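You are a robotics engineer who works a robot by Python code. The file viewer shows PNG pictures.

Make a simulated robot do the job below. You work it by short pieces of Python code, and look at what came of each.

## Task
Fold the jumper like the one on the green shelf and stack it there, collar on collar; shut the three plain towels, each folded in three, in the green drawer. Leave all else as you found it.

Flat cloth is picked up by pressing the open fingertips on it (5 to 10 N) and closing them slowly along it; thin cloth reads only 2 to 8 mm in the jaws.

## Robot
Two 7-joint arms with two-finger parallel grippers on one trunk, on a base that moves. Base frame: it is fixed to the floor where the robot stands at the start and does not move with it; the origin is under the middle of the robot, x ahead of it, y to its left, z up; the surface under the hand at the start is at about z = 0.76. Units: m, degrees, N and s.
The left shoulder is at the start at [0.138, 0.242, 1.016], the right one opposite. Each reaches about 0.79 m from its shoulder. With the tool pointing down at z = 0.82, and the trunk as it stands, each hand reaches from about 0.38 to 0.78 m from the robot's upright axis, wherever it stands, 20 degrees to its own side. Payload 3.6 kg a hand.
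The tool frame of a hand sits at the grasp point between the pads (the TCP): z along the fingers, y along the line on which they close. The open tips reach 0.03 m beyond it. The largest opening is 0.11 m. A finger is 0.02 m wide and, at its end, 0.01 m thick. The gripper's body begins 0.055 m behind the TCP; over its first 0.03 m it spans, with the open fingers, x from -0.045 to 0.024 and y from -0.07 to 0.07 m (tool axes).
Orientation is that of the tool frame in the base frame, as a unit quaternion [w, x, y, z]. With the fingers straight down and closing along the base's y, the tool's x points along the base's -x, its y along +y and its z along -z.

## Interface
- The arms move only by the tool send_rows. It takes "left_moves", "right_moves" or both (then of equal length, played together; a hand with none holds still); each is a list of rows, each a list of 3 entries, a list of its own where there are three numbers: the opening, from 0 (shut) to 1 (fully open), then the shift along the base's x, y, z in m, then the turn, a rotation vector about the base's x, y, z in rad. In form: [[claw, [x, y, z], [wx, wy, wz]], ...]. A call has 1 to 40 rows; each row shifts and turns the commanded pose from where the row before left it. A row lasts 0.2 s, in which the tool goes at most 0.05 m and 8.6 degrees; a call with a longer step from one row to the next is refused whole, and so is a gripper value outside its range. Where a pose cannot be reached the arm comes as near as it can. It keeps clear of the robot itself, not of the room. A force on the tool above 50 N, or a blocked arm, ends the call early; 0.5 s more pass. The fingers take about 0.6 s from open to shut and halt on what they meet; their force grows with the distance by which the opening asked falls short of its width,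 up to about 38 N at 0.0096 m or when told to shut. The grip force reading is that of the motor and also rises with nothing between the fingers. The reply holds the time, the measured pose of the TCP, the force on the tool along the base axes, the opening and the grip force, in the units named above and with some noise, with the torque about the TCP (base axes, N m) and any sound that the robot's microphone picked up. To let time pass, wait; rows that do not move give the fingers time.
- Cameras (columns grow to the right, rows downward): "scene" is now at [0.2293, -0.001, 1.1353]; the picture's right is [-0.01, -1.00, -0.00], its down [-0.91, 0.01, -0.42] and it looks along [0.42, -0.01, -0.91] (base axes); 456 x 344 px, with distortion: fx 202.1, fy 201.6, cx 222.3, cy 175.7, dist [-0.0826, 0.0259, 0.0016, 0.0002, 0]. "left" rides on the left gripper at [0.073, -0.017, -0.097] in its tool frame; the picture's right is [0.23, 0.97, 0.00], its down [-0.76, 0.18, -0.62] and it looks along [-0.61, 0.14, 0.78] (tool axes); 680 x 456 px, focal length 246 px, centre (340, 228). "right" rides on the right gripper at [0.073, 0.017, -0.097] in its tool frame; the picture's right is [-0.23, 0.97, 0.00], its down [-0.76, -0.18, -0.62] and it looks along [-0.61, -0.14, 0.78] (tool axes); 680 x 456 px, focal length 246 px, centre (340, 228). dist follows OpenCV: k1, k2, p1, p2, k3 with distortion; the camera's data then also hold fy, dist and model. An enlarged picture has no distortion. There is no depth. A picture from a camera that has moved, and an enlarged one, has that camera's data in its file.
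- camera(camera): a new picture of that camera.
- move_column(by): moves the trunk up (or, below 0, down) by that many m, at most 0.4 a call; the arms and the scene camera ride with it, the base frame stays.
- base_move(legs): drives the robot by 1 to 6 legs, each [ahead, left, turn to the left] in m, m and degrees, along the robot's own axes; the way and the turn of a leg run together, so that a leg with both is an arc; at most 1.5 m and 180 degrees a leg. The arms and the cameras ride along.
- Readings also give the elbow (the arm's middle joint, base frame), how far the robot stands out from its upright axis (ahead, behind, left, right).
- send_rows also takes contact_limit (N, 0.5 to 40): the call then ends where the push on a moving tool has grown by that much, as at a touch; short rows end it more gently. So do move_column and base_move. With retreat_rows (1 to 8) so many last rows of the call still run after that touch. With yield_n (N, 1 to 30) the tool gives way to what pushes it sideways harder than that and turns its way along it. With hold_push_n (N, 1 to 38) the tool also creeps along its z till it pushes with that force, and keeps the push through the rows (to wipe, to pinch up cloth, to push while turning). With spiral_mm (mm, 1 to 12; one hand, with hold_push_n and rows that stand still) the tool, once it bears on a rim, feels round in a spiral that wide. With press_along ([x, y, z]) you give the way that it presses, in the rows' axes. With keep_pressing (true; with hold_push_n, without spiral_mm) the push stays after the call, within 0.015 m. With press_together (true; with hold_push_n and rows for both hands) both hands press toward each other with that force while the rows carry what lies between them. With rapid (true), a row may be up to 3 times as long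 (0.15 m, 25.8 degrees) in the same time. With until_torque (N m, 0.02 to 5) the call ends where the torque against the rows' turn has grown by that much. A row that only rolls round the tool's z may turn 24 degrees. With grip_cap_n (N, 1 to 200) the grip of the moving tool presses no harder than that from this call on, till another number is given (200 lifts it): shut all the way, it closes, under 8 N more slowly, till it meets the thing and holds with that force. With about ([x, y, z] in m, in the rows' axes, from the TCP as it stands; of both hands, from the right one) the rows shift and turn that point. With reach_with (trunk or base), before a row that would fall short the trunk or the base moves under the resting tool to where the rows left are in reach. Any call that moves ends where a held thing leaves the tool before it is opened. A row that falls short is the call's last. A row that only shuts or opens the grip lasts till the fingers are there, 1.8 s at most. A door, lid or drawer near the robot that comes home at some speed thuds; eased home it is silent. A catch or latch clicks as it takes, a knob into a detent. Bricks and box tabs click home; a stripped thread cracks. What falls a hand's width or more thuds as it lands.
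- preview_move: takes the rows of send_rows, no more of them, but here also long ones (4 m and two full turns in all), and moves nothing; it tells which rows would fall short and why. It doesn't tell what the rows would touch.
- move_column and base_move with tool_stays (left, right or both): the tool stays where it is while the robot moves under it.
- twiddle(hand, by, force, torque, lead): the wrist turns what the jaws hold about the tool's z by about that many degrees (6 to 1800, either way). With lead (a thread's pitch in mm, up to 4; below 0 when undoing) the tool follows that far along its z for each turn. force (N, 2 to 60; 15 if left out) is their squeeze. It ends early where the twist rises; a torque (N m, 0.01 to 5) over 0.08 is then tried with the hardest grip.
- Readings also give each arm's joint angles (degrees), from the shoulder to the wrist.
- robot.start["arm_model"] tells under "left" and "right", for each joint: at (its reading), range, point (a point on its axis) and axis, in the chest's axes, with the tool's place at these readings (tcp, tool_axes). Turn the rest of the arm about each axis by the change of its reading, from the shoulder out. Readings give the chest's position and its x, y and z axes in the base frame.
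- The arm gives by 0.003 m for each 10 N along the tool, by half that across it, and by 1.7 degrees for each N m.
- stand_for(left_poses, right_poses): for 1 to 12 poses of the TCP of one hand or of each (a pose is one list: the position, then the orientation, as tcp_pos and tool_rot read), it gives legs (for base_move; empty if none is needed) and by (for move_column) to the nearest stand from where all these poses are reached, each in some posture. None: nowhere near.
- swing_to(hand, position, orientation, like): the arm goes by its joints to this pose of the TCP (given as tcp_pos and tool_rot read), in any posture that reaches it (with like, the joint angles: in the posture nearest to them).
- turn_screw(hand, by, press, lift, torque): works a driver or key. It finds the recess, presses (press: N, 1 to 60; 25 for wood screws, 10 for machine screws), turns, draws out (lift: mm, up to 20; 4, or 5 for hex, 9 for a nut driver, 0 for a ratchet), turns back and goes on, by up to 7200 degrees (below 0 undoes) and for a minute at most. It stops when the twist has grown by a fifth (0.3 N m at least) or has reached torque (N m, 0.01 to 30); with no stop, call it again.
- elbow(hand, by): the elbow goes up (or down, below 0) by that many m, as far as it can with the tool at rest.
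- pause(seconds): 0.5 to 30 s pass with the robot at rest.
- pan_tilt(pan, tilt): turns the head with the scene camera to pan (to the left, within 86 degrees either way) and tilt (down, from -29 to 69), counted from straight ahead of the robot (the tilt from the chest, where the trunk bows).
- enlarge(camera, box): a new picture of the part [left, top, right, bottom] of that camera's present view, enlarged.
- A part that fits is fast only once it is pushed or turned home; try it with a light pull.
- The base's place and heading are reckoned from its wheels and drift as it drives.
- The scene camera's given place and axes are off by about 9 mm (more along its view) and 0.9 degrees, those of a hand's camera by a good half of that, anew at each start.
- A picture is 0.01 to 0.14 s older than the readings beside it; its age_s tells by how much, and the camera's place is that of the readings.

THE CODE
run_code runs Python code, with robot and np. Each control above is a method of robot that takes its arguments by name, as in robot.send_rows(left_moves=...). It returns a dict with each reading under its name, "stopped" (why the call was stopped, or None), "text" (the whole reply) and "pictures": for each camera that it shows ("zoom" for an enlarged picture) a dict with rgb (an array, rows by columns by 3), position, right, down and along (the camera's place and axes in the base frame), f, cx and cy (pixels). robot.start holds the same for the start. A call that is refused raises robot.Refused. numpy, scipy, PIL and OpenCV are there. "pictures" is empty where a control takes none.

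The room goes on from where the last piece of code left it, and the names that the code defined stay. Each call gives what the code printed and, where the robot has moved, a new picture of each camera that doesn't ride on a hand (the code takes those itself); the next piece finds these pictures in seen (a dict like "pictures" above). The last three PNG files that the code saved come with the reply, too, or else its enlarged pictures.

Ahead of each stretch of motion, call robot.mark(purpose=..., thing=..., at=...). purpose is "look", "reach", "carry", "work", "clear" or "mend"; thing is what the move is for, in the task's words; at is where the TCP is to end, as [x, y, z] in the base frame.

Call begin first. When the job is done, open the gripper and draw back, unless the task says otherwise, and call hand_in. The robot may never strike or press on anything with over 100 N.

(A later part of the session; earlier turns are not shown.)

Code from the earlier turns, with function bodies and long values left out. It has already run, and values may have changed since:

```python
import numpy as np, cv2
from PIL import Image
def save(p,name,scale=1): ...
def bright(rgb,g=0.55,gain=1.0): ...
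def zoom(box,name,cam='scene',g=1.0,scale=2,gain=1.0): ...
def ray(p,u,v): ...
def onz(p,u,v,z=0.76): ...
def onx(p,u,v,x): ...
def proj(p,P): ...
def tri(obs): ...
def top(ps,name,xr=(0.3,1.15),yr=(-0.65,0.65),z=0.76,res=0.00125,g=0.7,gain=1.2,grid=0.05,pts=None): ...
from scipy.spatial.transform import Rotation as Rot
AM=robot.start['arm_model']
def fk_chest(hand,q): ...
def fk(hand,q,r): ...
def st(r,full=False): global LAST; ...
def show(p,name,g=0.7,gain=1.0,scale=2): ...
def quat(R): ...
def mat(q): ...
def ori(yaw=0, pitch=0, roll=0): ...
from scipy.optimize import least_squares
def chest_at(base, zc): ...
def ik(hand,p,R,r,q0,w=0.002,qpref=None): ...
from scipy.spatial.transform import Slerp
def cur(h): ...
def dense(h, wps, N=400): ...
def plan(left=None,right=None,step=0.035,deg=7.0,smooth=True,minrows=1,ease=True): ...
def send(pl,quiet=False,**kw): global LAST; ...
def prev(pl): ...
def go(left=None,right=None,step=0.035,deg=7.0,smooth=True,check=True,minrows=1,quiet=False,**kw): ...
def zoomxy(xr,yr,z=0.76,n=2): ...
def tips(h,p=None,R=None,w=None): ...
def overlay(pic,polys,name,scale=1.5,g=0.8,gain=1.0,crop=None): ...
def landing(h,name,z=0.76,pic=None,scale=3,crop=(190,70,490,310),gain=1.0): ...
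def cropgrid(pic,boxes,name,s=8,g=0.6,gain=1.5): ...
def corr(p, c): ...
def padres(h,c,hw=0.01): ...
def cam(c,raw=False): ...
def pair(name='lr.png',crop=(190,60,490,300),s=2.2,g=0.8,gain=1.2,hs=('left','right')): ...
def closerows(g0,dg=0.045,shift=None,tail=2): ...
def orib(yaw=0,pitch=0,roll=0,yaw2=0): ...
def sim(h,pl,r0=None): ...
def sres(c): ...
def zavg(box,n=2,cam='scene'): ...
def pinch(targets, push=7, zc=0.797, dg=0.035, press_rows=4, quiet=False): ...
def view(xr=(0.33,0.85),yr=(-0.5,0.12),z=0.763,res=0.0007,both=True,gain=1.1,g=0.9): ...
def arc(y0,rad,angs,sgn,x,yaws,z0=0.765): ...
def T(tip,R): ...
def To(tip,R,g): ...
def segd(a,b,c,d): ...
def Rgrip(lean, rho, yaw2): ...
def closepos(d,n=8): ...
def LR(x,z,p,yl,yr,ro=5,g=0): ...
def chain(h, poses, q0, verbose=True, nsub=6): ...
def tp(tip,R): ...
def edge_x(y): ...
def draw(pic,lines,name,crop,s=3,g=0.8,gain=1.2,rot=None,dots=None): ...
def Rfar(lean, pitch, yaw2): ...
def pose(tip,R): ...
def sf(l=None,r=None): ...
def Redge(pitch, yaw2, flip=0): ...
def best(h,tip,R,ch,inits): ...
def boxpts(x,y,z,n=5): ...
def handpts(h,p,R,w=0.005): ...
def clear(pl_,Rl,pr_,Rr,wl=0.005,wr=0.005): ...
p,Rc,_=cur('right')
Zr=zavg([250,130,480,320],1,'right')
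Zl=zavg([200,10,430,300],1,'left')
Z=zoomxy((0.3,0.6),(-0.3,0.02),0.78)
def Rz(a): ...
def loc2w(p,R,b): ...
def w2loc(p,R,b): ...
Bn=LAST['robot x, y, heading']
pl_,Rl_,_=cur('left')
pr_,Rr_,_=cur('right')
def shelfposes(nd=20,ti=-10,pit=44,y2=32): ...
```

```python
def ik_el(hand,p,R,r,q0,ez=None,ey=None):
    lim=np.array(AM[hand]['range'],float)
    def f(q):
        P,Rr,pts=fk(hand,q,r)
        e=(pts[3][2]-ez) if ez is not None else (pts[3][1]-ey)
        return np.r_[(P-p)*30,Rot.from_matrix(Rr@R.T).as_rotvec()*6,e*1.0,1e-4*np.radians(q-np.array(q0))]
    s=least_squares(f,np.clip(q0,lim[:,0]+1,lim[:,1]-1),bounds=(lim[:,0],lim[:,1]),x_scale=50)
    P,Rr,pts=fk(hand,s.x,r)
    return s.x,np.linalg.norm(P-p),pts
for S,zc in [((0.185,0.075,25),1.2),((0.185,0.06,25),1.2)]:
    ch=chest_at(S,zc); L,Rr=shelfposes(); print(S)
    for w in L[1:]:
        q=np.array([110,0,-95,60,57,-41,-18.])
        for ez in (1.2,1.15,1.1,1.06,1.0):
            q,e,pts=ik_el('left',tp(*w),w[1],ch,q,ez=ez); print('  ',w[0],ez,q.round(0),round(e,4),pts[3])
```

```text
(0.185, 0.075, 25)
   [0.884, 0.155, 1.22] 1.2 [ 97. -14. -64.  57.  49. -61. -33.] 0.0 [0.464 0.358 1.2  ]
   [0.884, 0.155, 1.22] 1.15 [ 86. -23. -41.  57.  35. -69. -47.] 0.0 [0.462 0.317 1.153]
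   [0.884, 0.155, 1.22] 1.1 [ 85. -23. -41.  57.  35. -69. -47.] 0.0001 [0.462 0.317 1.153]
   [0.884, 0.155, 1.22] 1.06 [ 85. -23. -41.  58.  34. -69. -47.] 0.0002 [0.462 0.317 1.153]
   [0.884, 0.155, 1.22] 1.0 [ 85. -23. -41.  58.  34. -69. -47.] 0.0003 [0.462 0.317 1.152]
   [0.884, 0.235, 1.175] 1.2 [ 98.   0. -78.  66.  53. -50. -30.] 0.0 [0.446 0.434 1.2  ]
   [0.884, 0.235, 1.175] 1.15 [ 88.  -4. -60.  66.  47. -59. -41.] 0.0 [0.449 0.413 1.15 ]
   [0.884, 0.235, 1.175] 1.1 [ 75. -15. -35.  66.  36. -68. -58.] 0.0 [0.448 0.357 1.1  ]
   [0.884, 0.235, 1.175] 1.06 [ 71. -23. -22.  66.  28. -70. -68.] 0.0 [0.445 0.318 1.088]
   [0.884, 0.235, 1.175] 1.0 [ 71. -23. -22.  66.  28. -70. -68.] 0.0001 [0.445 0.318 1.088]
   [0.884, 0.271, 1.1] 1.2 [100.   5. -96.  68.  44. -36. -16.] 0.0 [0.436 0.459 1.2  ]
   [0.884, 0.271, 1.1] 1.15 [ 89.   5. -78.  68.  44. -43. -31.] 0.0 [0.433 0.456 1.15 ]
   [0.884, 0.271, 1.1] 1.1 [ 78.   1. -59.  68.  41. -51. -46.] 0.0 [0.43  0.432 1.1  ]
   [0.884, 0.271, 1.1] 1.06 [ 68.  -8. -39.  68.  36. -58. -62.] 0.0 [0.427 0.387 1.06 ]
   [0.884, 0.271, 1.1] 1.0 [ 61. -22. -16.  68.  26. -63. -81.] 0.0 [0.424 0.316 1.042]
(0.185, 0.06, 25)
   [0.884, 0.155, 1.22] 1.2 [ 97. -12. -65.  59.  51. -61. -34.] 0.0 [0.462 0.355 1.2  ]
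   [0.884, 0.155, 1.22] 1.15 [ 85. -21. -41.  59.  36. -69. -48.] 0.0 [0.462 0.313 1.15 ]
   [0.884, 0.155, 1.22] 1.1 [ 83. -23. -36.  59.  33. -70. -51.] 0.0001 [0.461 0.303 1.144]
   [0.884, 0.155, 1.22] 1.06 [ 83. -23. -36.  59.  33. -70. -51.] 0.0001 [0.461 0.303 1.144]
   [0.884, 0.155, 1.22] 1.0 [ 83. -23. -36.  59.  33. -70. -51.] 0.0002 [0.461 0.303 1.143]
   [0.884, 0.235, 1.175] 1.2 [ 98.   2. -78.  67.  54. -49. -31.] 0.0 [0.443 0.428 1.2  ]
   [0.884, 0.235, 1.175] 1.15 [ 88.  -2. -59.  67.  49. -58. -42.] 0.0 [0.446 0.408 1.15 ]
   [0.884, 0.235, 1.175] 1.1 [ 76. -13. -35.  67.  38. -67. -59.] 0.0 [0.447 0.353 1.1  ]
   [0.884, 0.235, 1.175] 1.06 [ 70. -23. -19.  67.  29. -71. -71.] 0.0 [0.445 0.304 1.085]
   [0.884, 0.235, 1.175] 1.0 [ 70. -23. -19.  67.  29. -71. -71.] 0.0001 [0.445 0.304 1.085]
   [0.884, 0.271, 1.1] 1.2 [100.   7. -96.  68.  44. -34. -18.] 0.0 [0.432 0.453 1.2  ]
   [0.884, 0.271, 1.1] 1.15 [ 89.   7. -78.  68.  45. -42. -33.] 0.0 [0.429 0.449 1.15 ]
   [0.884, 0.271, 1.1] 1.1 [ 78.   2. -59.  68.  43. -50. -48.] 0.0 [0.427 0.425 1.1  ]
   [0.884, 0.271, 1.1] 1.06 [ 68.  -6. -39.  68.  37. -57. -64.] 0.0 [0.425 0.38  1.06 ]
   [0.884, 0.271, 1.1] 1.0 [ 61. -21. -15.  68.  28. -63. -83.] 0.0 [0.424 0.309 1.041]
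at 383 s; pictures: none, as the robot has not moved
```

```python
for S,zc in [((0.185,0.07,25),1.2),((0.185,0.055,26),1.2)]:
  for ti in (-10,0):
    ch=chest_at(S,zc); L,Rr=shelfposes(ti=ti); print(S,ti)
    q,e,pts=ik_el('left',tp(*L[0]),L[0][1],ch,[85,-21,-41,59,36,-69,-48],ez=1.0)
    o=chain('left',[(tp(*w),w[1],S,zc) for w in L],q,verbose=True,nsub=10)
```

```text
(0.185, 0.07, 25) -10
left 0 q [ 94. -23. -40.  52.  41. -70. -47.] err 0.000 0.0 el [0.465 0.314 1.196] wr [0.68  0.191 1.345]
left 1 q [ 87. -21. -44.  58.  37. -68. -46.] err 0.000 0.0 el [0.463 0.322 1.157] wr [0.68  0.191 1.295]
left 2 q [ 79. -10. -43.  67.  41. -65. -52.] err 0.000 0.0 el [0.449 0.378 1.114] wr [0.68  0.271 1.25 ]
left 3 q [ 71.  -4. -46.  68.  38. -55. -57.] err 0.000 0.0 el [0.427 0.402 1.071] wr [0.68  0.307 1.175]
(0.185, 0.07, 25) 0
left 0 q [101. -23. -54.  49.  42. -73. -28.] err 0.000 0.0 el [0.464 0.308 1.224] wr [0.677 0.155 1.345]
left 1 q [ 94. -21. -58.  55.  37. -72. -24.] err 0.000 0.0 el [0.465 0.321 1.188] wr [0.677 0.155 1.295]
left 2 q [ 87.  -8. -59.  66.  37. -69. -28.] err 0.000 0.0 el [0.454 0.388 1.147] wr [0.677 0.235 1.25 ]
left 3 q [ 79.  -2. -62.  69.  31. -60. -28.] err 0.000 0.0 el [0.436 0.415 1.104] wr [0.677 0.271 1.175]
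(0.185, 0.055, 26) -10
left 0 q [ 94. -23. -39.  52.  42. -70. -50.] err 0.000 0.0 el [0.461 0.304 1.194] wr [0.68  0.191 1.345]
left 1 q [ 86. -21. -42.  58.  38. -68. -48.] err 0.000 0.0 el [0.458 0.312 1.155] wr [0.68  0.191 1.295]
left 2 q [ 79. -10. -42.  65.  42. -64. -56.] err 0.000 0.0 el [0.444 0.366 1.114] wr [0.68  0.271 1.25 ]
left 3 q [ 71.  -5. -44.  67.  40. -55. -61.] err 0.000 0.0 el [0.423 0.388 1.072] wr [0.68  0.307 1.175]
(0.185, 0.055, 26) 0
left 0 q [100. -23. -51.  49.  41. -72. -31.] err 0.000 0.0 el [0.46  0.299 1.219] wr [0.677 0.155 1.345]
left 1 q [ 93. -21. -55.  55.  36. -71. -27.] err 0.000 0.0 el [0.461 0.311 1.183] wr [0.677 0.155 1.295]
left 2 q [ 86.  -8. -56.  65.  37. -67. -31.] err 0.000 0.0 el [0.448 0.375 1.142] wr [0.677 0.235 1.25 ]
left 3 q [ 78.  -2. -59.  68.  31. -58. -32.] err 0.000 0.0 el [0.43  0.401 1.1  ] wr [0.677 0.271 1.175]
at 383 s; pictures: none, as the robot has not moved
```

```python
robot.mark(purpose='carry',thing='folded jumper',at=[0.86,0.27,1.11])
RA=orib(-90,82,0,-12); RB=orib(180,44,-5,22)
r=go(left=[T([0.368,-0.15,0.865],orib(-90,87,0,-9)),T([0.372,-0.195,0.905],orib(-90,84,0,-11)),T([0.385,-0.215,0.965],RA)],
     right=[T([0.483,-0.155,0.875],RB),T([0.487,-0.2,0.913],RB),T([0.499,-0.225,0.972],RB)],step=0.02)
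Zr=zavg([200,100,520,340],1,'right'); show(Zr,'r.png',0.9,1.0)
Zl=zavg([60,10,430,340],1,'left'); Image.fromarray(np.ascontiguousarray(np.rot90(bright(Zl['rgb'],0.7,1.4),1))).save('l.png')
Z=zoomxy((0.28,0.6),(-0.38,-0.05),0.88); show(Z,'z1.png',0.9,1.1)
```

```text
11 rows: every row is in reach
stop: None t 385.2 base [-0.2026, -0.146, 0.5] out [0.71, 0.33, 0.31, 0.43] chest [-0.1239, -0.1461, 1.1211]
  left [0.3559, -0.2087, 0.9684] [0.512, 0.587, 0.473, 0.413] F [0.5, -0.2, 0.8] w 0.0095 g 38.0 q [96.8, 6.4, -107.7, 107.2, 30.6, -106.9, 49.7] el [0.2029, 0.1061, 1.0791]
  right [0.4804, -0.2319, 0.9925] [-0.032, 0.908, 0.192, 0.372] F [-0.1, 0.5, -0.4] w 0.0048 g 38.2 q [119.7, 25.3, -113.1, 88.2, 82.5, -54.8, -111.4] el [0.1822, -0.4941, 1.1939]
  extra {"left joints allow a turn about the tool's z of": [260.0, -200.0], "right joints allow a turn about the tool's z of": [290.0, -60.0]}
at 386 s; pictures: scene, r.png, l.png, z1.png
```

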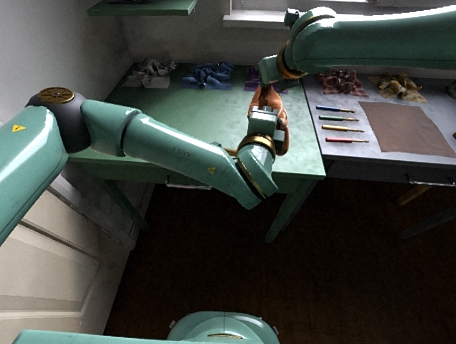

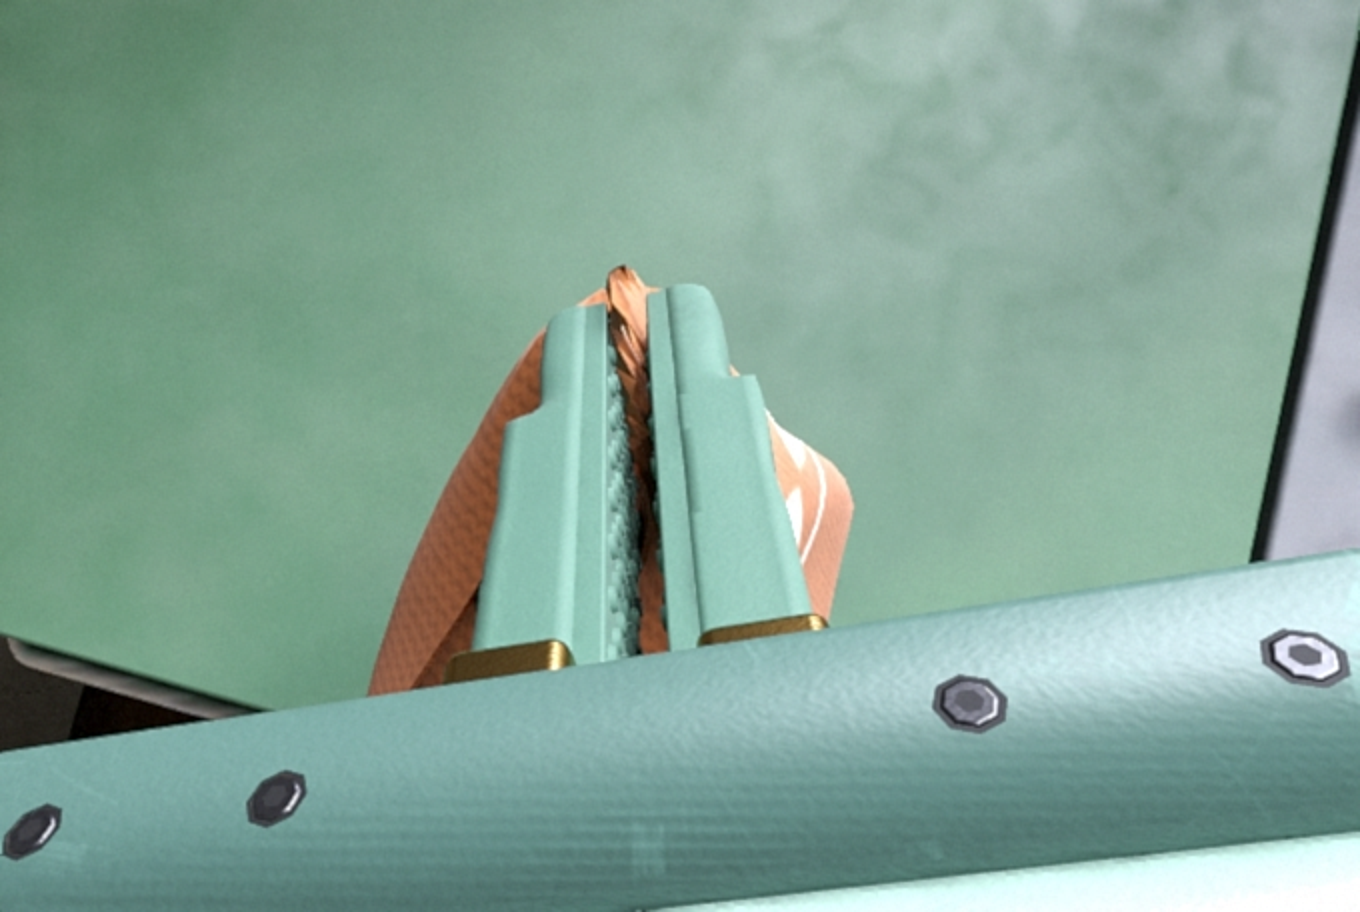

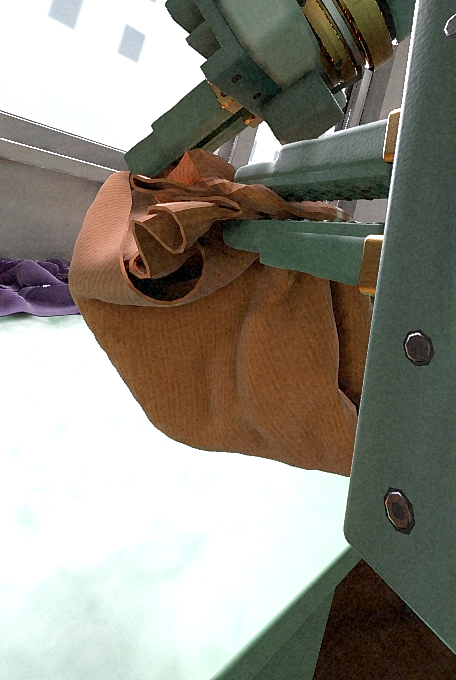

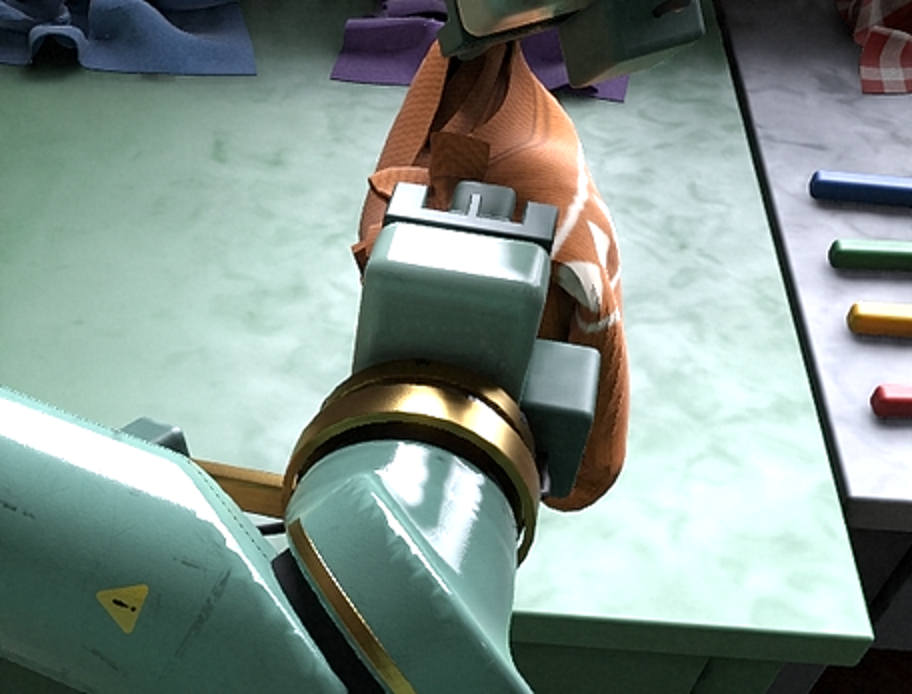

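```python
S=(0.185,0.06,25.5)
r=robot.move_column(by=0.08); st(r)
Bn=LAST['robot x, y, heading']
RA=orib(-90,76,0,-12); RB=orib(180,49,-4,28)
def rel(tip,R,S=S):
    pa,Ra=w2loc(tp(tip,R),R,S); p,R2=loc2w(pa,Ra,Bn); return (p,R2,0.0)
gl=rel([0.884,0.155,1.27],RA); gr=rel([0.997,0.143,1.279],RB)
print(gl[0],gr[0])
pl_,Rl_,_=cur('left'); pr_,Rr_,_=cur('right')
mid=lambda R0,R1:Slerp([0,1],Rot.from_matrix([R0,R1]))(0.5).as_matrix()
r=go(left=[((pl_+gl[0])/2,mid(Rl_,gl[1]),0.0),gl],right=[((pr_+gr[0])/2+np.array([0.002,0,0]),mid(Rr_,gr[1]),0.0),gr],step=0.025)
r=robot.elbow(hand='left',by=-0.15); st(r)
print(r['chest axes'])
print(sf(l=[pose([0.95,0.1,1.09],orib(-90))]),sf(l=[pose([0.85,0.1,1.09],orib(-90))]))
show(cam('left'),'l.png',0.8,1.2,1.3)
```

```text
stop: None t 387.6 base [-0.2025, -0.146, 0.5] out [0.71, 0.33, 0.31, 0.42] chest [-0.1518, -0.1466, 1.2016]
  left [0.3569, -0.2087, 1.0475] [0.51, 0.587, 0.473, 0.414] F [0.6, -0.1, 0.4] w 0.0095 g 37.3 q [54.6, 5.2, -68.4, 101.7, -1.2, -85.4, 0.4] el [0.1, 0.0991, 0.993]
  right [0.4806, -0.2317, 1.0719] [-0.032, 0.905, 0.195, 0.376] F [0.0, 0.4, 0.0] w 0.0048 g 38.4 q [98.1, 25.2, -88.9, 80.1, 77.8, -68.1, -121.2] el [0.165, -0.4911, 1.2019]
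[ 0.448 -0.338  1.277] [ 0.546 -0.414  1.299]
13 rows: every row is in reach
stop: None t 391.0 base [-0.2026, -0.146, 0.5] out [0.77, 0.33, 0.31, 0.41] chest [-0.1524, -0.1465, 1.2017]
  left [0.4468, -0.3383, 1.2793] [0.552, 0.703, 0.353, 0.275] F [0.1, -0.3, 0.6] w 0.0095 g 38.3 q [96.0, -14.2, -56.9, 56.8, 46.3, -56.8, -40.6] el [0.1621, -0.0018, 1.2062]
  right [0.5447, -0.4132, 1.299] [0.021, 0.909, 0.037, 0.414] F [-0.2, 0.5, 0.1] w 0.0048 g 37.6 q [116.3, 23.9, -78.0, 44.5, 93.8, -83.2, -139.1] el [0.1491, -0.4851, 1.3]
  extra {"left joints allow a turn about the tool's z of": [200.0, -220.0], "right joints allow a turn about the tool's z of": [310.0, -30.0]}
stop: None t 392.2 base [-0.2025, -0.146, 0.5] out [0.77, 0.33, 0.31, 0.41] chest [-0.1524, -0.1468, 1.2012]
  left [0.4472, -0.3377, 1.2785] [0.552, 0.703, 0.353, 0.276] F [0.1, -0.4, 0.6] w 0.0095 g 37.8 q [87.0, -22.1, -36.8, 56.9, 35.1, -63.1, -53.6] el [0.1469, -0.0349, 1.1689]
  right [0.5444, -0.4132, 1.2992] [0.02, 0.909, 0.037, 0.414] F [-0.1, 0.3, -0.2] w 0.0048 g 38.1 q [117.5, 24.0, -80.9, 44.5, 95.8, -82.0, -139.2] el [0.1479, -0.486, 1.3029]
  extra {'left hand out of reach, approached as far as the arm can': 'row 1'}
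[[0.9908, 0.0105, -0.1352], [-0.0106, 0.9999, 0.0002], [0.1352, 0.0013, 0.9908]]
([[0.375, 0.15, 0.0], [0.0, 0.0, -60.0]], 0.0, array([  0.171,   0.007, -59.5  ])) ([[0.375, 0.0, 0.0], [0.0, 0.0, -60.0]], 0.0, array([  0.172,  -0.143, -59.5  ]))
at 393 s; pictures: scene, l.png
```

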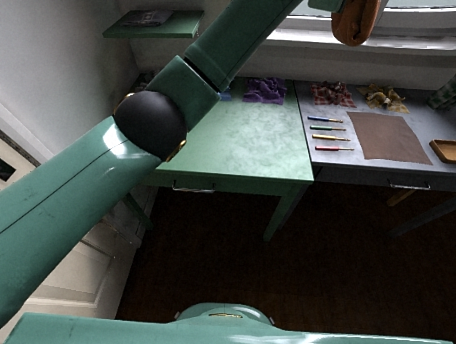

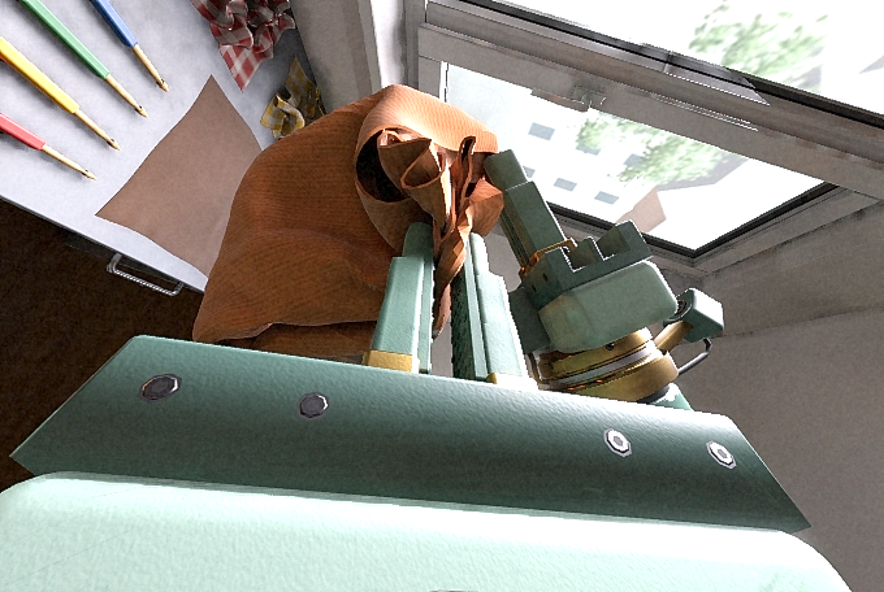

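```python
TRUNK=[(1.023,0.117,19.3),(1.1228,0.077,12.2),(1.2015,0.0503,7.8),(1.3815,0.011,1.7)]
PL=cam('left'); pl_,Rl_,_=cur('left'); pr_,Rr_,_=cur('right'); a=pl_+0.03*Rl_[:,2]; b=pr_+0.03*Rr_[:,2]
n=np.cross(b-a,[0,0,1]); n/=np.linalg.norm(n)
for uv in [(150,258),(178,150),(303,66)]:
    o,d=ray(PL,*uv); 
    for off in (0,0.02):
        P=o+d*((a+n*off-o)@n)/(d@n); print(uv,off,'along',round((P-a)@(b-a)/np.linalg.norm(b-a),3),'dz',round(P[2]-a[2],3))
def leg_to(x,y,h):
    bx,by,bh=LAST['robot x, y, heading']; d=Rz(-bh)[:2,:2]@np.array([x-bx,y-by]); f=np.radians(h-bh)
    if abs(f)<1e-3: return [float(d[0]),float(d[1]),float(h-bh)]
    M=np.array([[np.sin(f),-(1-np.cos(f))],[1-np.cos(f),np.sin(f)]])/f
    v=np.linalg.solve(M,d); return [float(v[0]),float(v[1]),float(h-bh)]
lg=leg_to(0.075,0.015,25.5); print(lg)
r=robot.pan_tilt(pan=-12,tilt=22)
r=robot.base_move(legs=[lg]); st(r)
for x in (0.9,0.95,0.98): print(sf(l=[pose([x,0.1,1.09],orib(-90))]))
show(cam('scene'),'s.png',0.75,1.3,2)
```

```text
(150, 258) 0 along -0.077 dz -0.048
(150, 258) 0.02 along -0.068 dz -0.064
(178, 150) 0 along -0.018 dz -0.087
(178, 150) 0.02 along 0.006 dz -0.113
(303, 66) 0 along 0.221 dz -0.109
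(303, 66) 0.02 along 0.307 dz -0.141
[0.3090506046458839, 0.09520308945168995, 25.0]
stop: None t 399.9 base [0.078, 0.0179, 25.5] out [0.77, 0.29, 0.31, 0.41] chest [0.1222, 0.0365, 1.2012]
  left [0.7466, 0.1156, 1.2783] [0.479, 0.611, 0.496, 0.389] F [-0.2, -0.2, 0.4] w 0.0095 g 37.5 q [87.0, -22.1, -36.9, 56.8, 35.1, -63.0, -53.6] el [0.3471, 0.2639, 1.1691]
  right [0.867, 0.0882, 1.2993] [-0.069, 0.88, 0.231, 0.408] F [-0.4, 0.3, -0.1] w 0.0048 g 37.9 q [117.5, 23.9, -81.0, 44.3, 95.7, -82.0, -139.0] el [0.537, -0.144, 1.304]
([[0.15, 0.0, 0.0], [0.0, 0.0, -90.0]], 0.0, array([  0.213,   0.082, -64.5  ]))
([[0.15, 0.0, 0.0], [0.0, 0.0, -90.0]], 0.0, array([  0.213,   0.082, -64.5  ]))
([[0.15, 0.0, 0.0], [0.0, 0.0, -90.0]], 0.0, array([  0.213,   0.082, -64.5  ]))
at 400 s; pictures: scene, s.png
```

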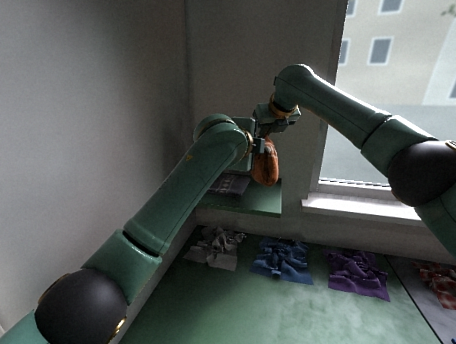

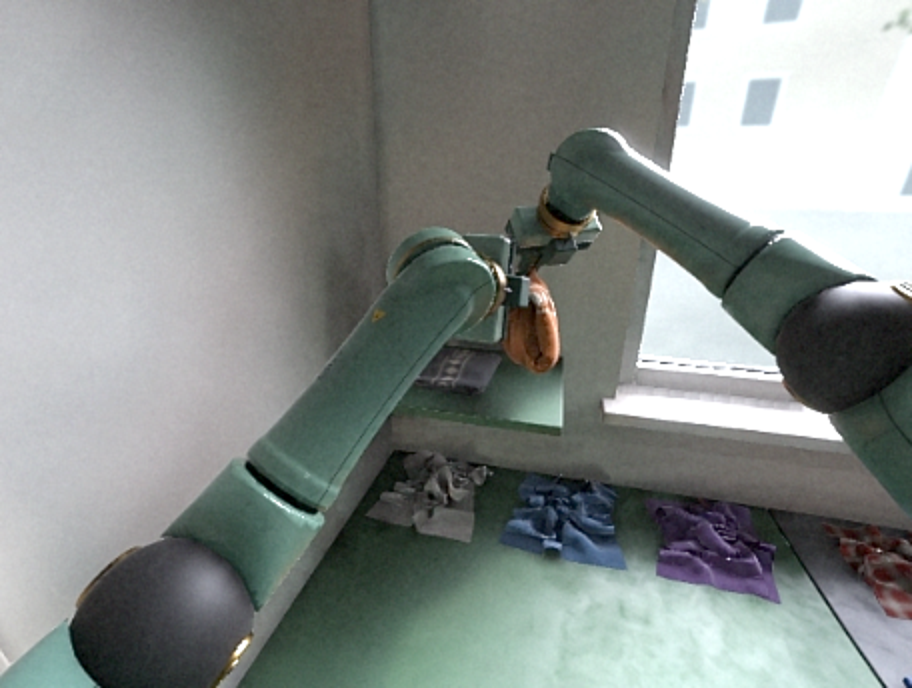

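```python
SH=np.array([(0.799,0.365,1.067),(0.784,0.014,1.067),(1.073,0.003,1.067),(1.084,0.354,1.067)])
MD=np.array([(0.86,0.314,1.075),(1.035,0.305,1.075),(1.02,0.127,1.078),(0.853,0.145,1.078)])
Z=zavg([180,115,310,235],3)
overlay(Z,[(SH,(255,255,0)),(MD,(0,255,255))]+[(t,(255,0,255)) for h in ('left','right') for t in tips(h)],'z1.png',scale=1.2,g=0.7,gain=1.4)
PL=cam('left'); overlay(PL,[(SH,(255,255,0)),(MD,(0,255,255))],'l.png',scale=1.6,g=0.75,gain=1.3)
PR=cam('right'); overlay(PR,[(SH,(255,255,0)),(MD,(0,255,255))],'r.png',scale=1.6,g=0.75,gain=1.3)
print(Z['rgb'].shape)
```

```text
(347, 456, 3)
at 401 s; pictures: z1.png, l.png, r.png
```

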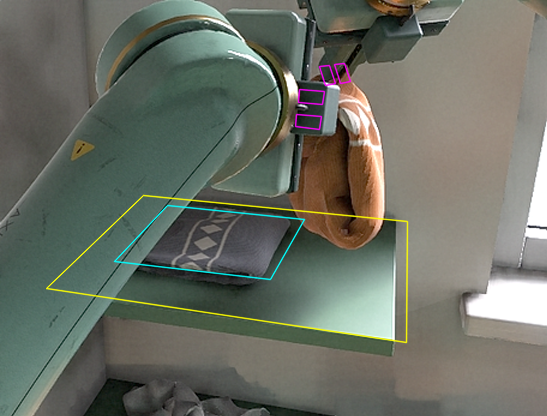

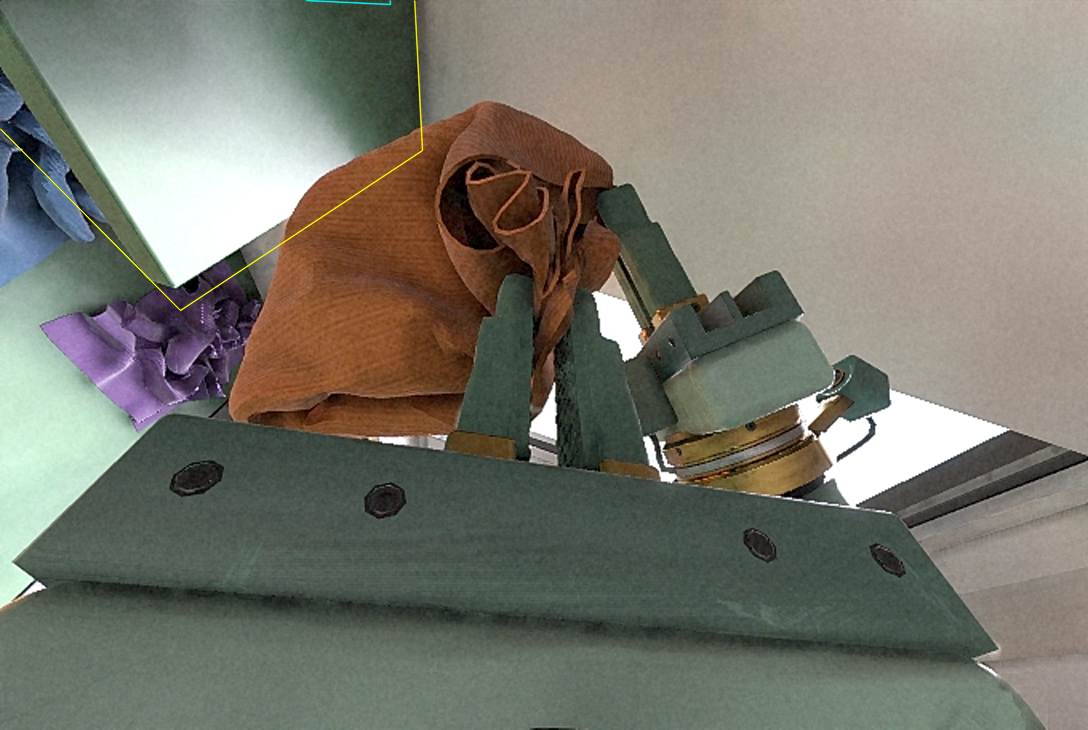

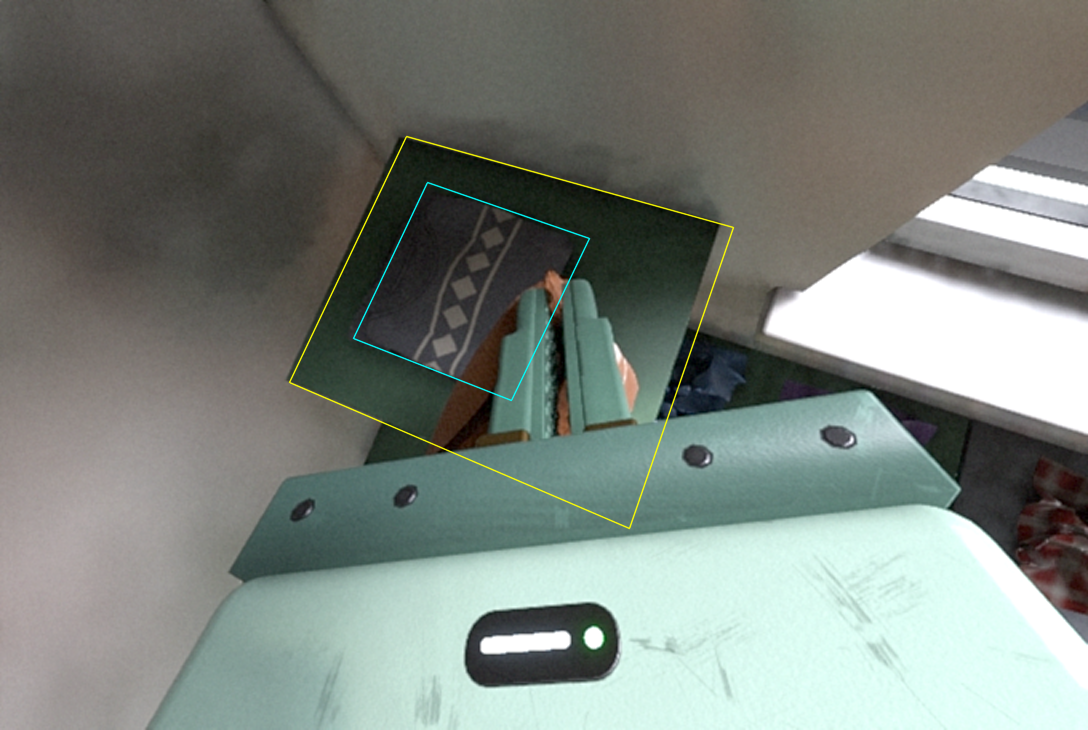

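```python
Zr=zavg([170,70,480,300],4,'right')
top([Zr],'t.png',xr=(0.77,1.12),yr=(-0.02,0.46),z=1.075,res=0.0005,grid=0.05,g=0.55,gain=1.8)
PS=Z
def zp(u,v): return (u/1.2,v/1.2)
# shelf front-right top corner, back-right corner
print('front right',tri([(PS,*zp(393,341)),(PL,172/1.6,286/1.6)]))
print('back right',tri([(PS,*zp(396,221)),(PR,717/1.6,226/1.6)]))
print('bottom near corner',tri([(PS,*zp(352,248)),(PL,232/1.6,412/1.6)]))
print('wall corner',[onx(PR,u/1.6,v/1.6,1.088) for u,v in [(268,5),(320,75),(378,155)]])
print('wall/table line',[onz(PR,u/1.6,v/1.6,0.76) for u,v in [(365,462),(380,428)]])
```

```text
front right (array([0.79 , 0.024, 1.062]), [0.0002, 0.0002])
back right (array([1.071, 0.017, 1.066]), [0.0001, 0.0001])
bottom near corner (array([0.72 , 0.067, 1.181]), [0.0006, 0.0006])
wall corner [array([1.088, 0.422, 1.186]), array([1.088, 0.422, 1.122]), array([1.088, 0.424, 1.01 ])]
wall/table line [array([0.676, 0.418, 0.76 ]), array([0.738, 0.416, 0.76 ])]
at 401 s; pictures: t.png
```

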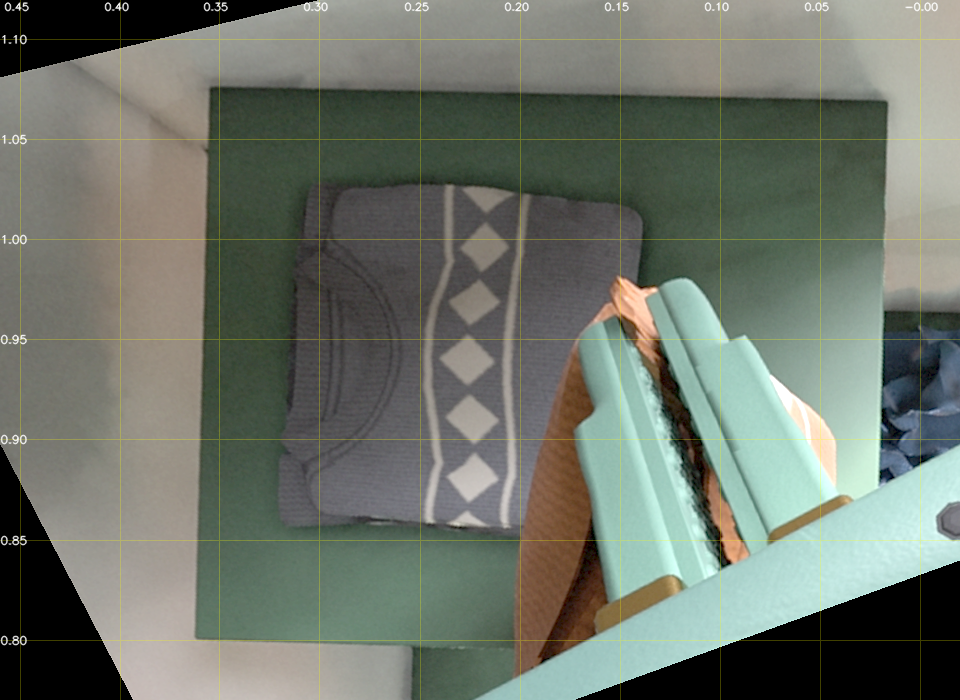

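```python
lg=leg_to(0.188,0.075,25.5); print(lg)
r=robot.base_move(legs=[lg]); st(r)
MD=np.array([(0.857,0.319,1.075),(1.027,0.304,1.075),(1.015,0.138,1.078),(0.85,0.155,1.078)])
SH=np.array([(0.799,0.364,1.065),(0.79,0.022,1.065),(1.072,0.016,1.065),(1.079,0.357,1.065)])
Z=zavg([175,105,325,245],3)
overlay(Z,[(SH,(255,255,0)),(MD,(0,255,255))],'z1.png',scale=2,g=0.7,gain=1.4)
PL=cam('left'); overlay(PL,[(SH,(255,255,0)),(MD,(0,255,255))],'l.png',scale=1.6,g=0.7,gain=1.3)
PR=cam('right'); overlay(PR,[(SH,(255,255,0)),(MD,(0,255,255))],'r.png',scale=1.6,g=0.65,gain=1.5)
for h in ('left','right'):
    p,R_,_=cur(h); print(h,p+0.03*R_[:,2])
```

```text
[0.1238665649062383, 0.00418139908746457, 0.0]
stop: None t 403.4 base [0.1873, 0.0715, 25.6] out [0.77, 0.3, 0.31, 0.41] chest [0.2323, 0.0936, 1.2011]
  left [0.8564, 0.1731, 1.2789] [0.479, 0.611, 0.496, 0.389] F [0.2, -0.6, 0.6] w 0.0095 g 38.0 q [87.0, -22.1, -36.9, 56.8, 35.1, -63.0, -53.6] el [0.457, 0.3209, 1.1689]
  right [0.9767, 0.1461, 1.2995] [-0.069, 0.88, 0.231, 0.408] F [-0.3, 0.3, -0.1] w 0.0048 g 38.1 q [117.5, 23.9, -81.0, 44.3, 95.7, -82.0, -139.0] el [0.648, -0.086, 1.3039]
left [0.885 0.167 1.272]
right [0.997 0.155 1.28 ]
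at 403 s; pictures: scene, z1.png, l.png, r.png
```

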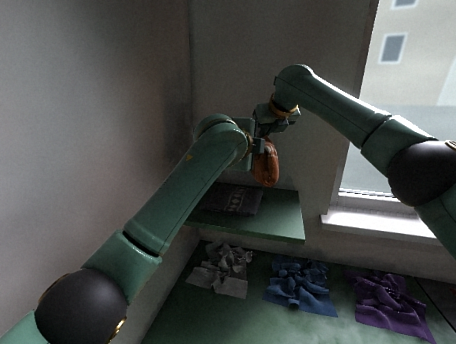

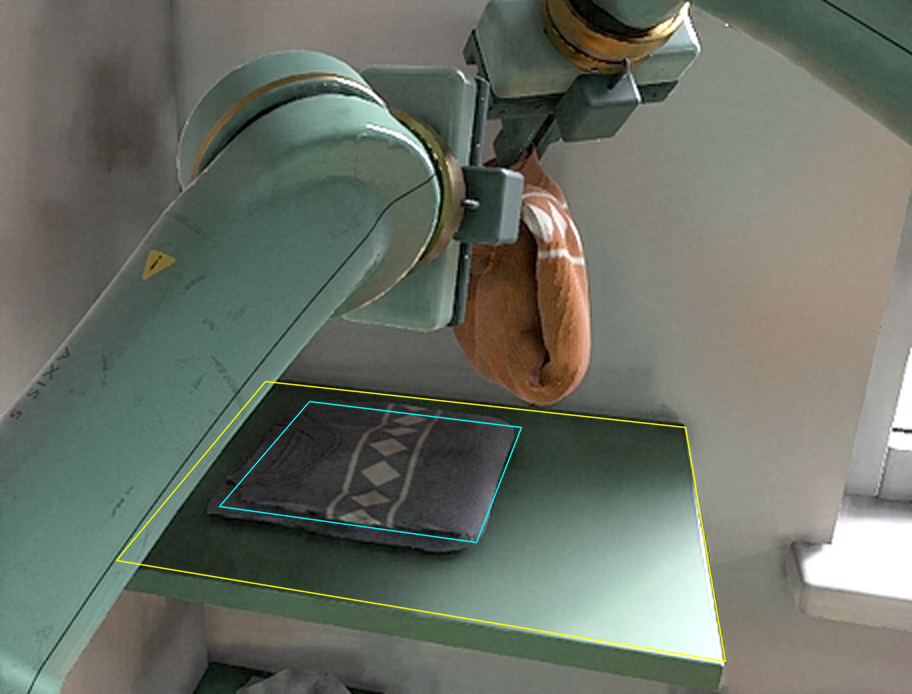

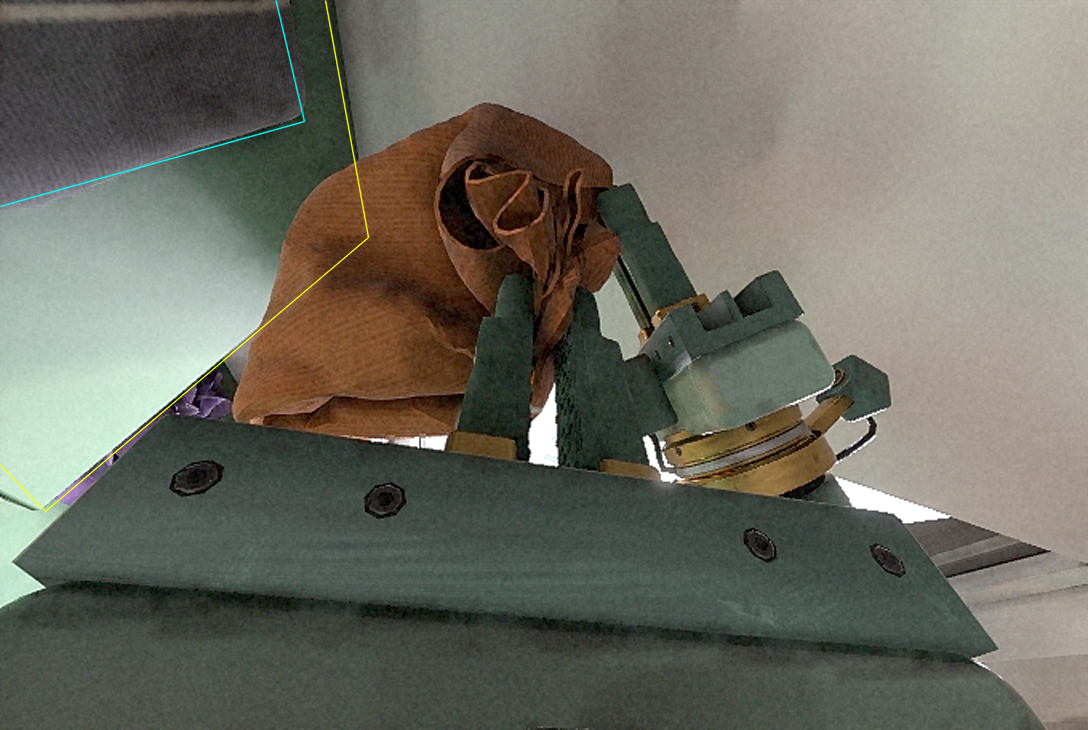

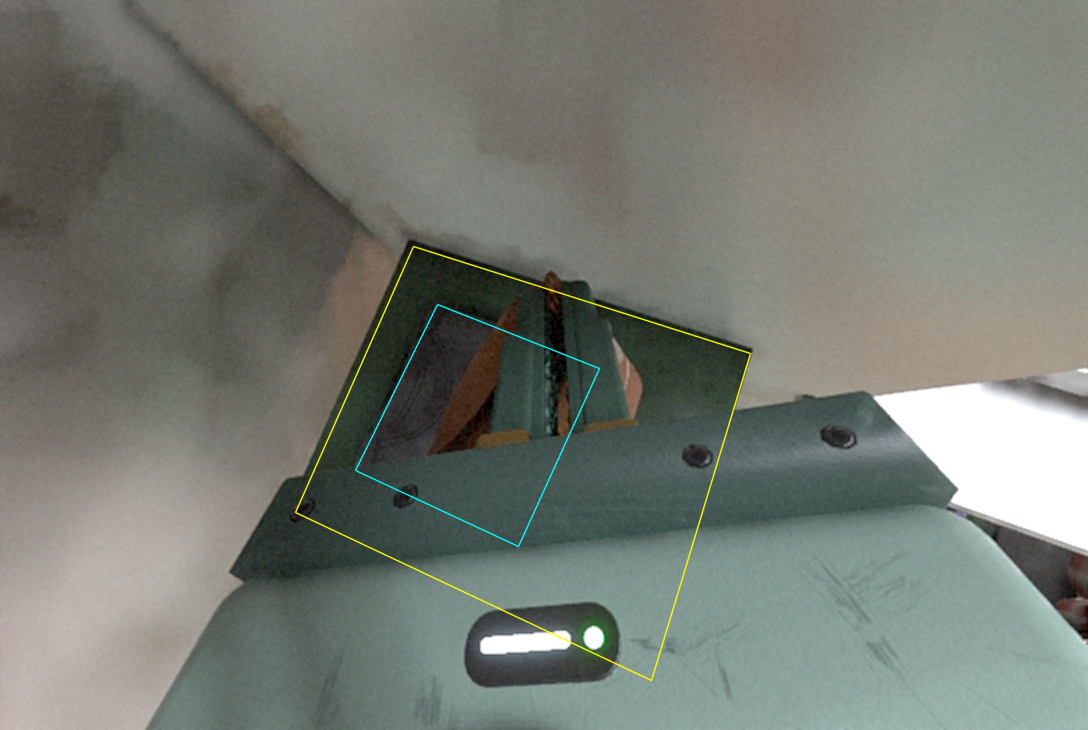

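```python
PS=Z
print(tri([(PS,500/2,378/2),(PL,318/1.6,183/1.6)]),tri([(PS,540/2,404/2),(PL,235/1.6,412/1.6)]))
RA=orib(-90,74,0,-10); RB=orib(180,48,-4,28)
Lw=[T([0.888,0.185,1.225],RA),T([0.891,0.203,1.188],RA)]; Rw=[T([0.999,0.168,1.252],RB),T([1.0,0.178,1.228],RB)]
pl=plan(left=Lw,right=Rw,step=0.015)
for h in ['left','right']:
    q,e,pts=sim(h,pl)[-1]; print(h,q.round(0),round(e,4),pts[3],pts[5])
r=go(left=Lw,right=Rw,step=0.015)
def shelfpics():
    global Z,PL,PR
    Z=zavg([175,120,325,240],3); overlay(Z,[(MD,(0,255,255))],'z1.png',scale=2,g=0.7,gain=1.4)
    PL=cam('left'); overlay(PL,[(MD,(0,255,255))],'l.png',scale=1.6,g=0.7,gain=1.3)
    PR=cam('right'); overlay(PR,[(MD,(0,255,255))],'r.png',scale=1.6,g=0.65,gain=1.5)
shelfpics()
```

```text
(array([0.935, 0.152, 1.149]), [0.0001, 0.0001]) (array([0.83 , 0.125, 1.181]), [0.0012, 0.0012])
left [ 77. -17. -40.  61.  32. -59. -55.] 0.0 [0.447 0.343 1.117] [0.683 0.24  1.249]
right [ 113.   23.  -83.   47.   92.  -77. -137.] 0.0 [ 0.654 -0.08   1.28 ] [0.851 0.11  1.375]
8 rows: every row is in reach
stop: None t 405.5 base [0.1872, 0.0714, 25.6] out [0.78, 0.3, 0.3, 0.41] chest [0.2324, 0.0935, 1.2015]
  left [0.8635, 0.2069, 1.1958] [0.46, 0.612, 0.513, 0.388] F [1.4, -1.3, 1.9] w 0.0095 g 38.5 q [82.5, -12.1, -51.7, 61.4, 36.8, -56.1, -45.8] el [0.4492, 0.368, 1.138]
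  right [0.9792, 0.1691, 1.2473] [-0.067, 0.882, 0.235, 0.403] F [-1.5, 1.0, -0.9] w 0.0048 g 37.8 q [112.7, 23.7, -82.5, 47.8, 91.7, -77.5, -136.0] el [0.6551, -0.0818, 1.28]
  extra {"left joints allow a turn about the tool's z of": [230.0, -230.0], "right joints allow a turn about the tool's z of": [310.0, -30.0]}
at 405 s; pictures: scene, z1.png, l.png, r.png
```

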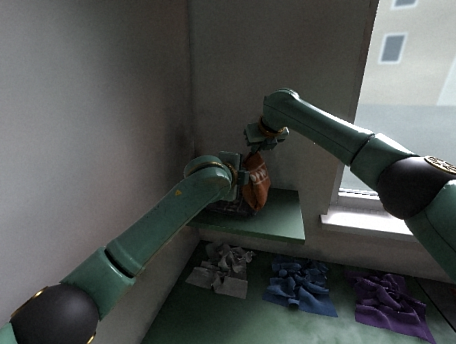

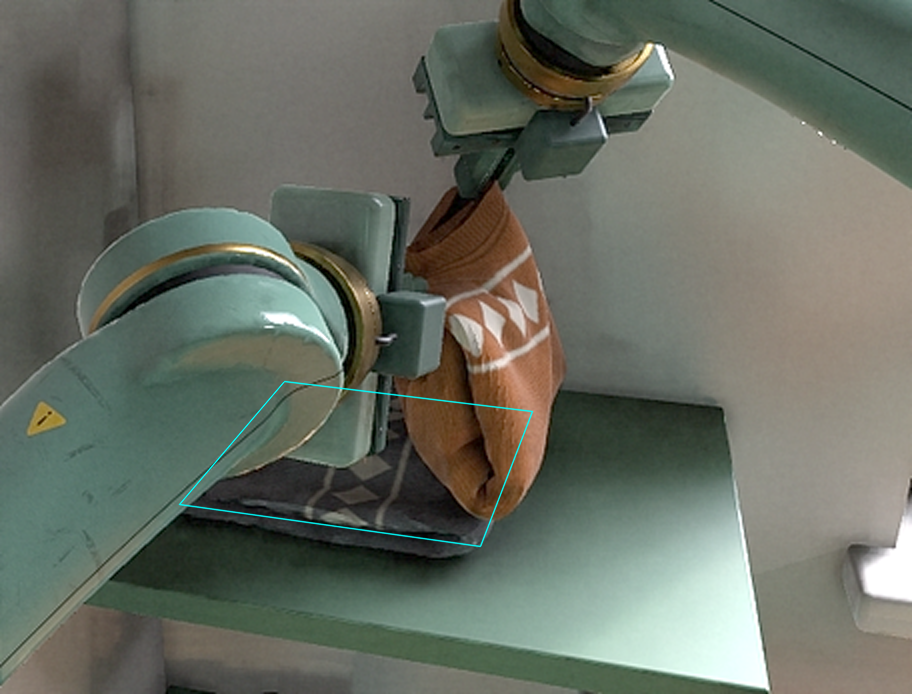

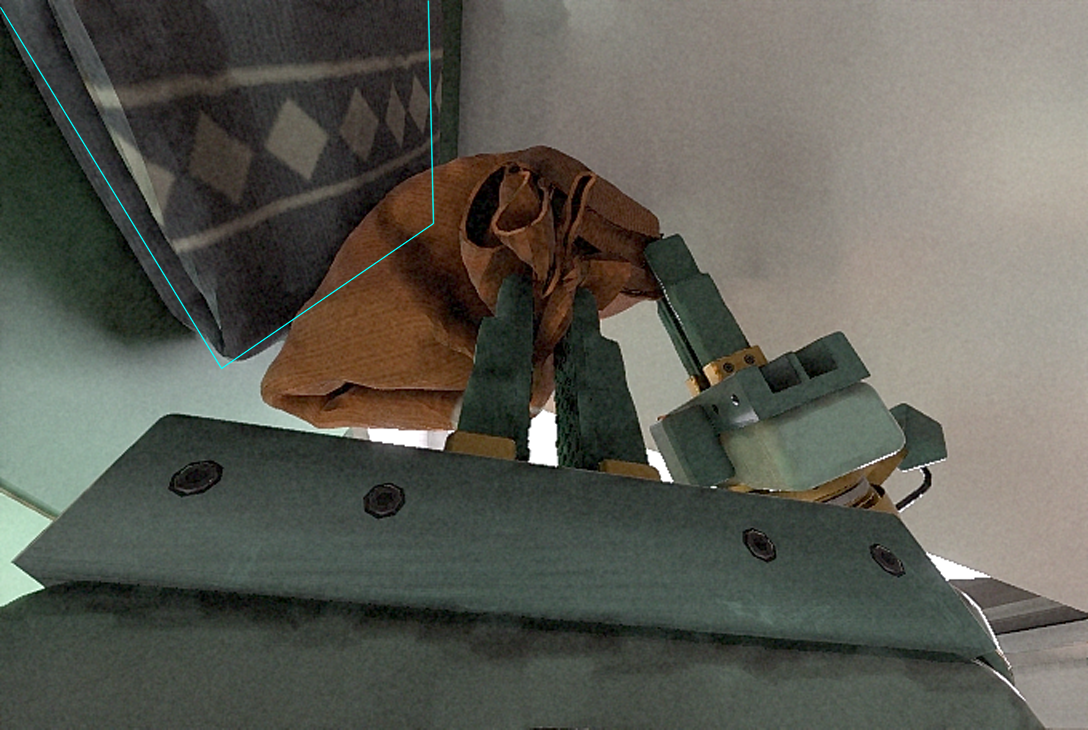

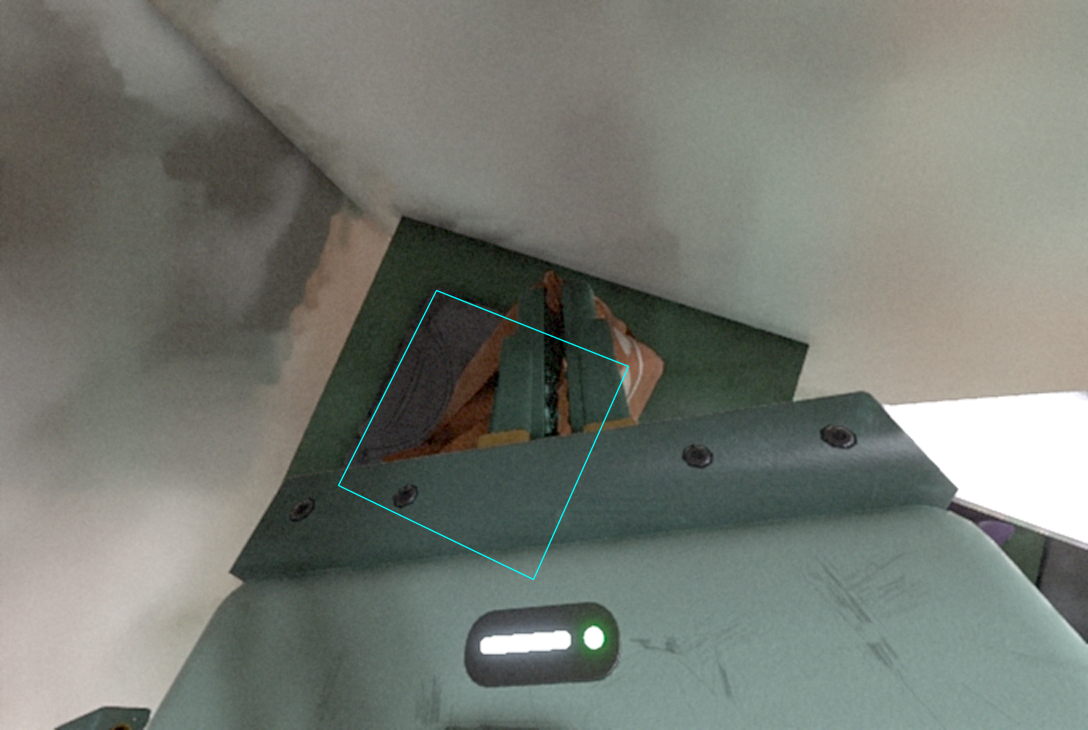

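```python
print('near',tri([(Z,494/2,519/2),(PL,263/1.6,388/1.6)]))
print('far',tri([(Z,566/2,375/2),(PR,663/1.6,365/1.6)]))
print('mid low',tri([(Z,418/2,455/2),(PL,375/1.6,212/1.6)]))
r=robot.elbow(hand='left',by=-0.08); st(r)
```

```text
near (array([0.851, 0.149, 1.093]), [0.0004, 0.0004])
far (array([1.018, 0.118, 1.103]), [0.0008, 0.0008])
mid low (array([0.921, 0.195, 1.095]), [0.0072, 0.0072])
stop: None t 406.5 base [0.1872, 0.0714, 25.6] out [0.78, 0.3, 0.31, 0.41] chest [0.2327, 0.0934, 1.2008]
  left [0.8636, 0.2074, 1.1954] [0.461, 0.613, 0.511, 0.389] F [1.8, -1.8, 1.9] w 0.0095 g 37.5 q [72.6, -23.2, -28.4, 61.5, 25.6, -61.2, -64.3] el [0.4431, 0.3119, 1.102]
  right [0.9794, 0.1689, 1.2472] [-0.066, 0.882, 0.234, 0.403] F [-1.9, 1.5, -1.1] w 0.0048 g 37.8 q [112.8, 23.7, -82.5, 47.8, 91.7, -77.6, -136.0] el [0.655, -0.081, 1.279]
  extra {'left hand out of reach, approached as far as the arm can': 'row 1'}
at 407 s; pictures: scene
```

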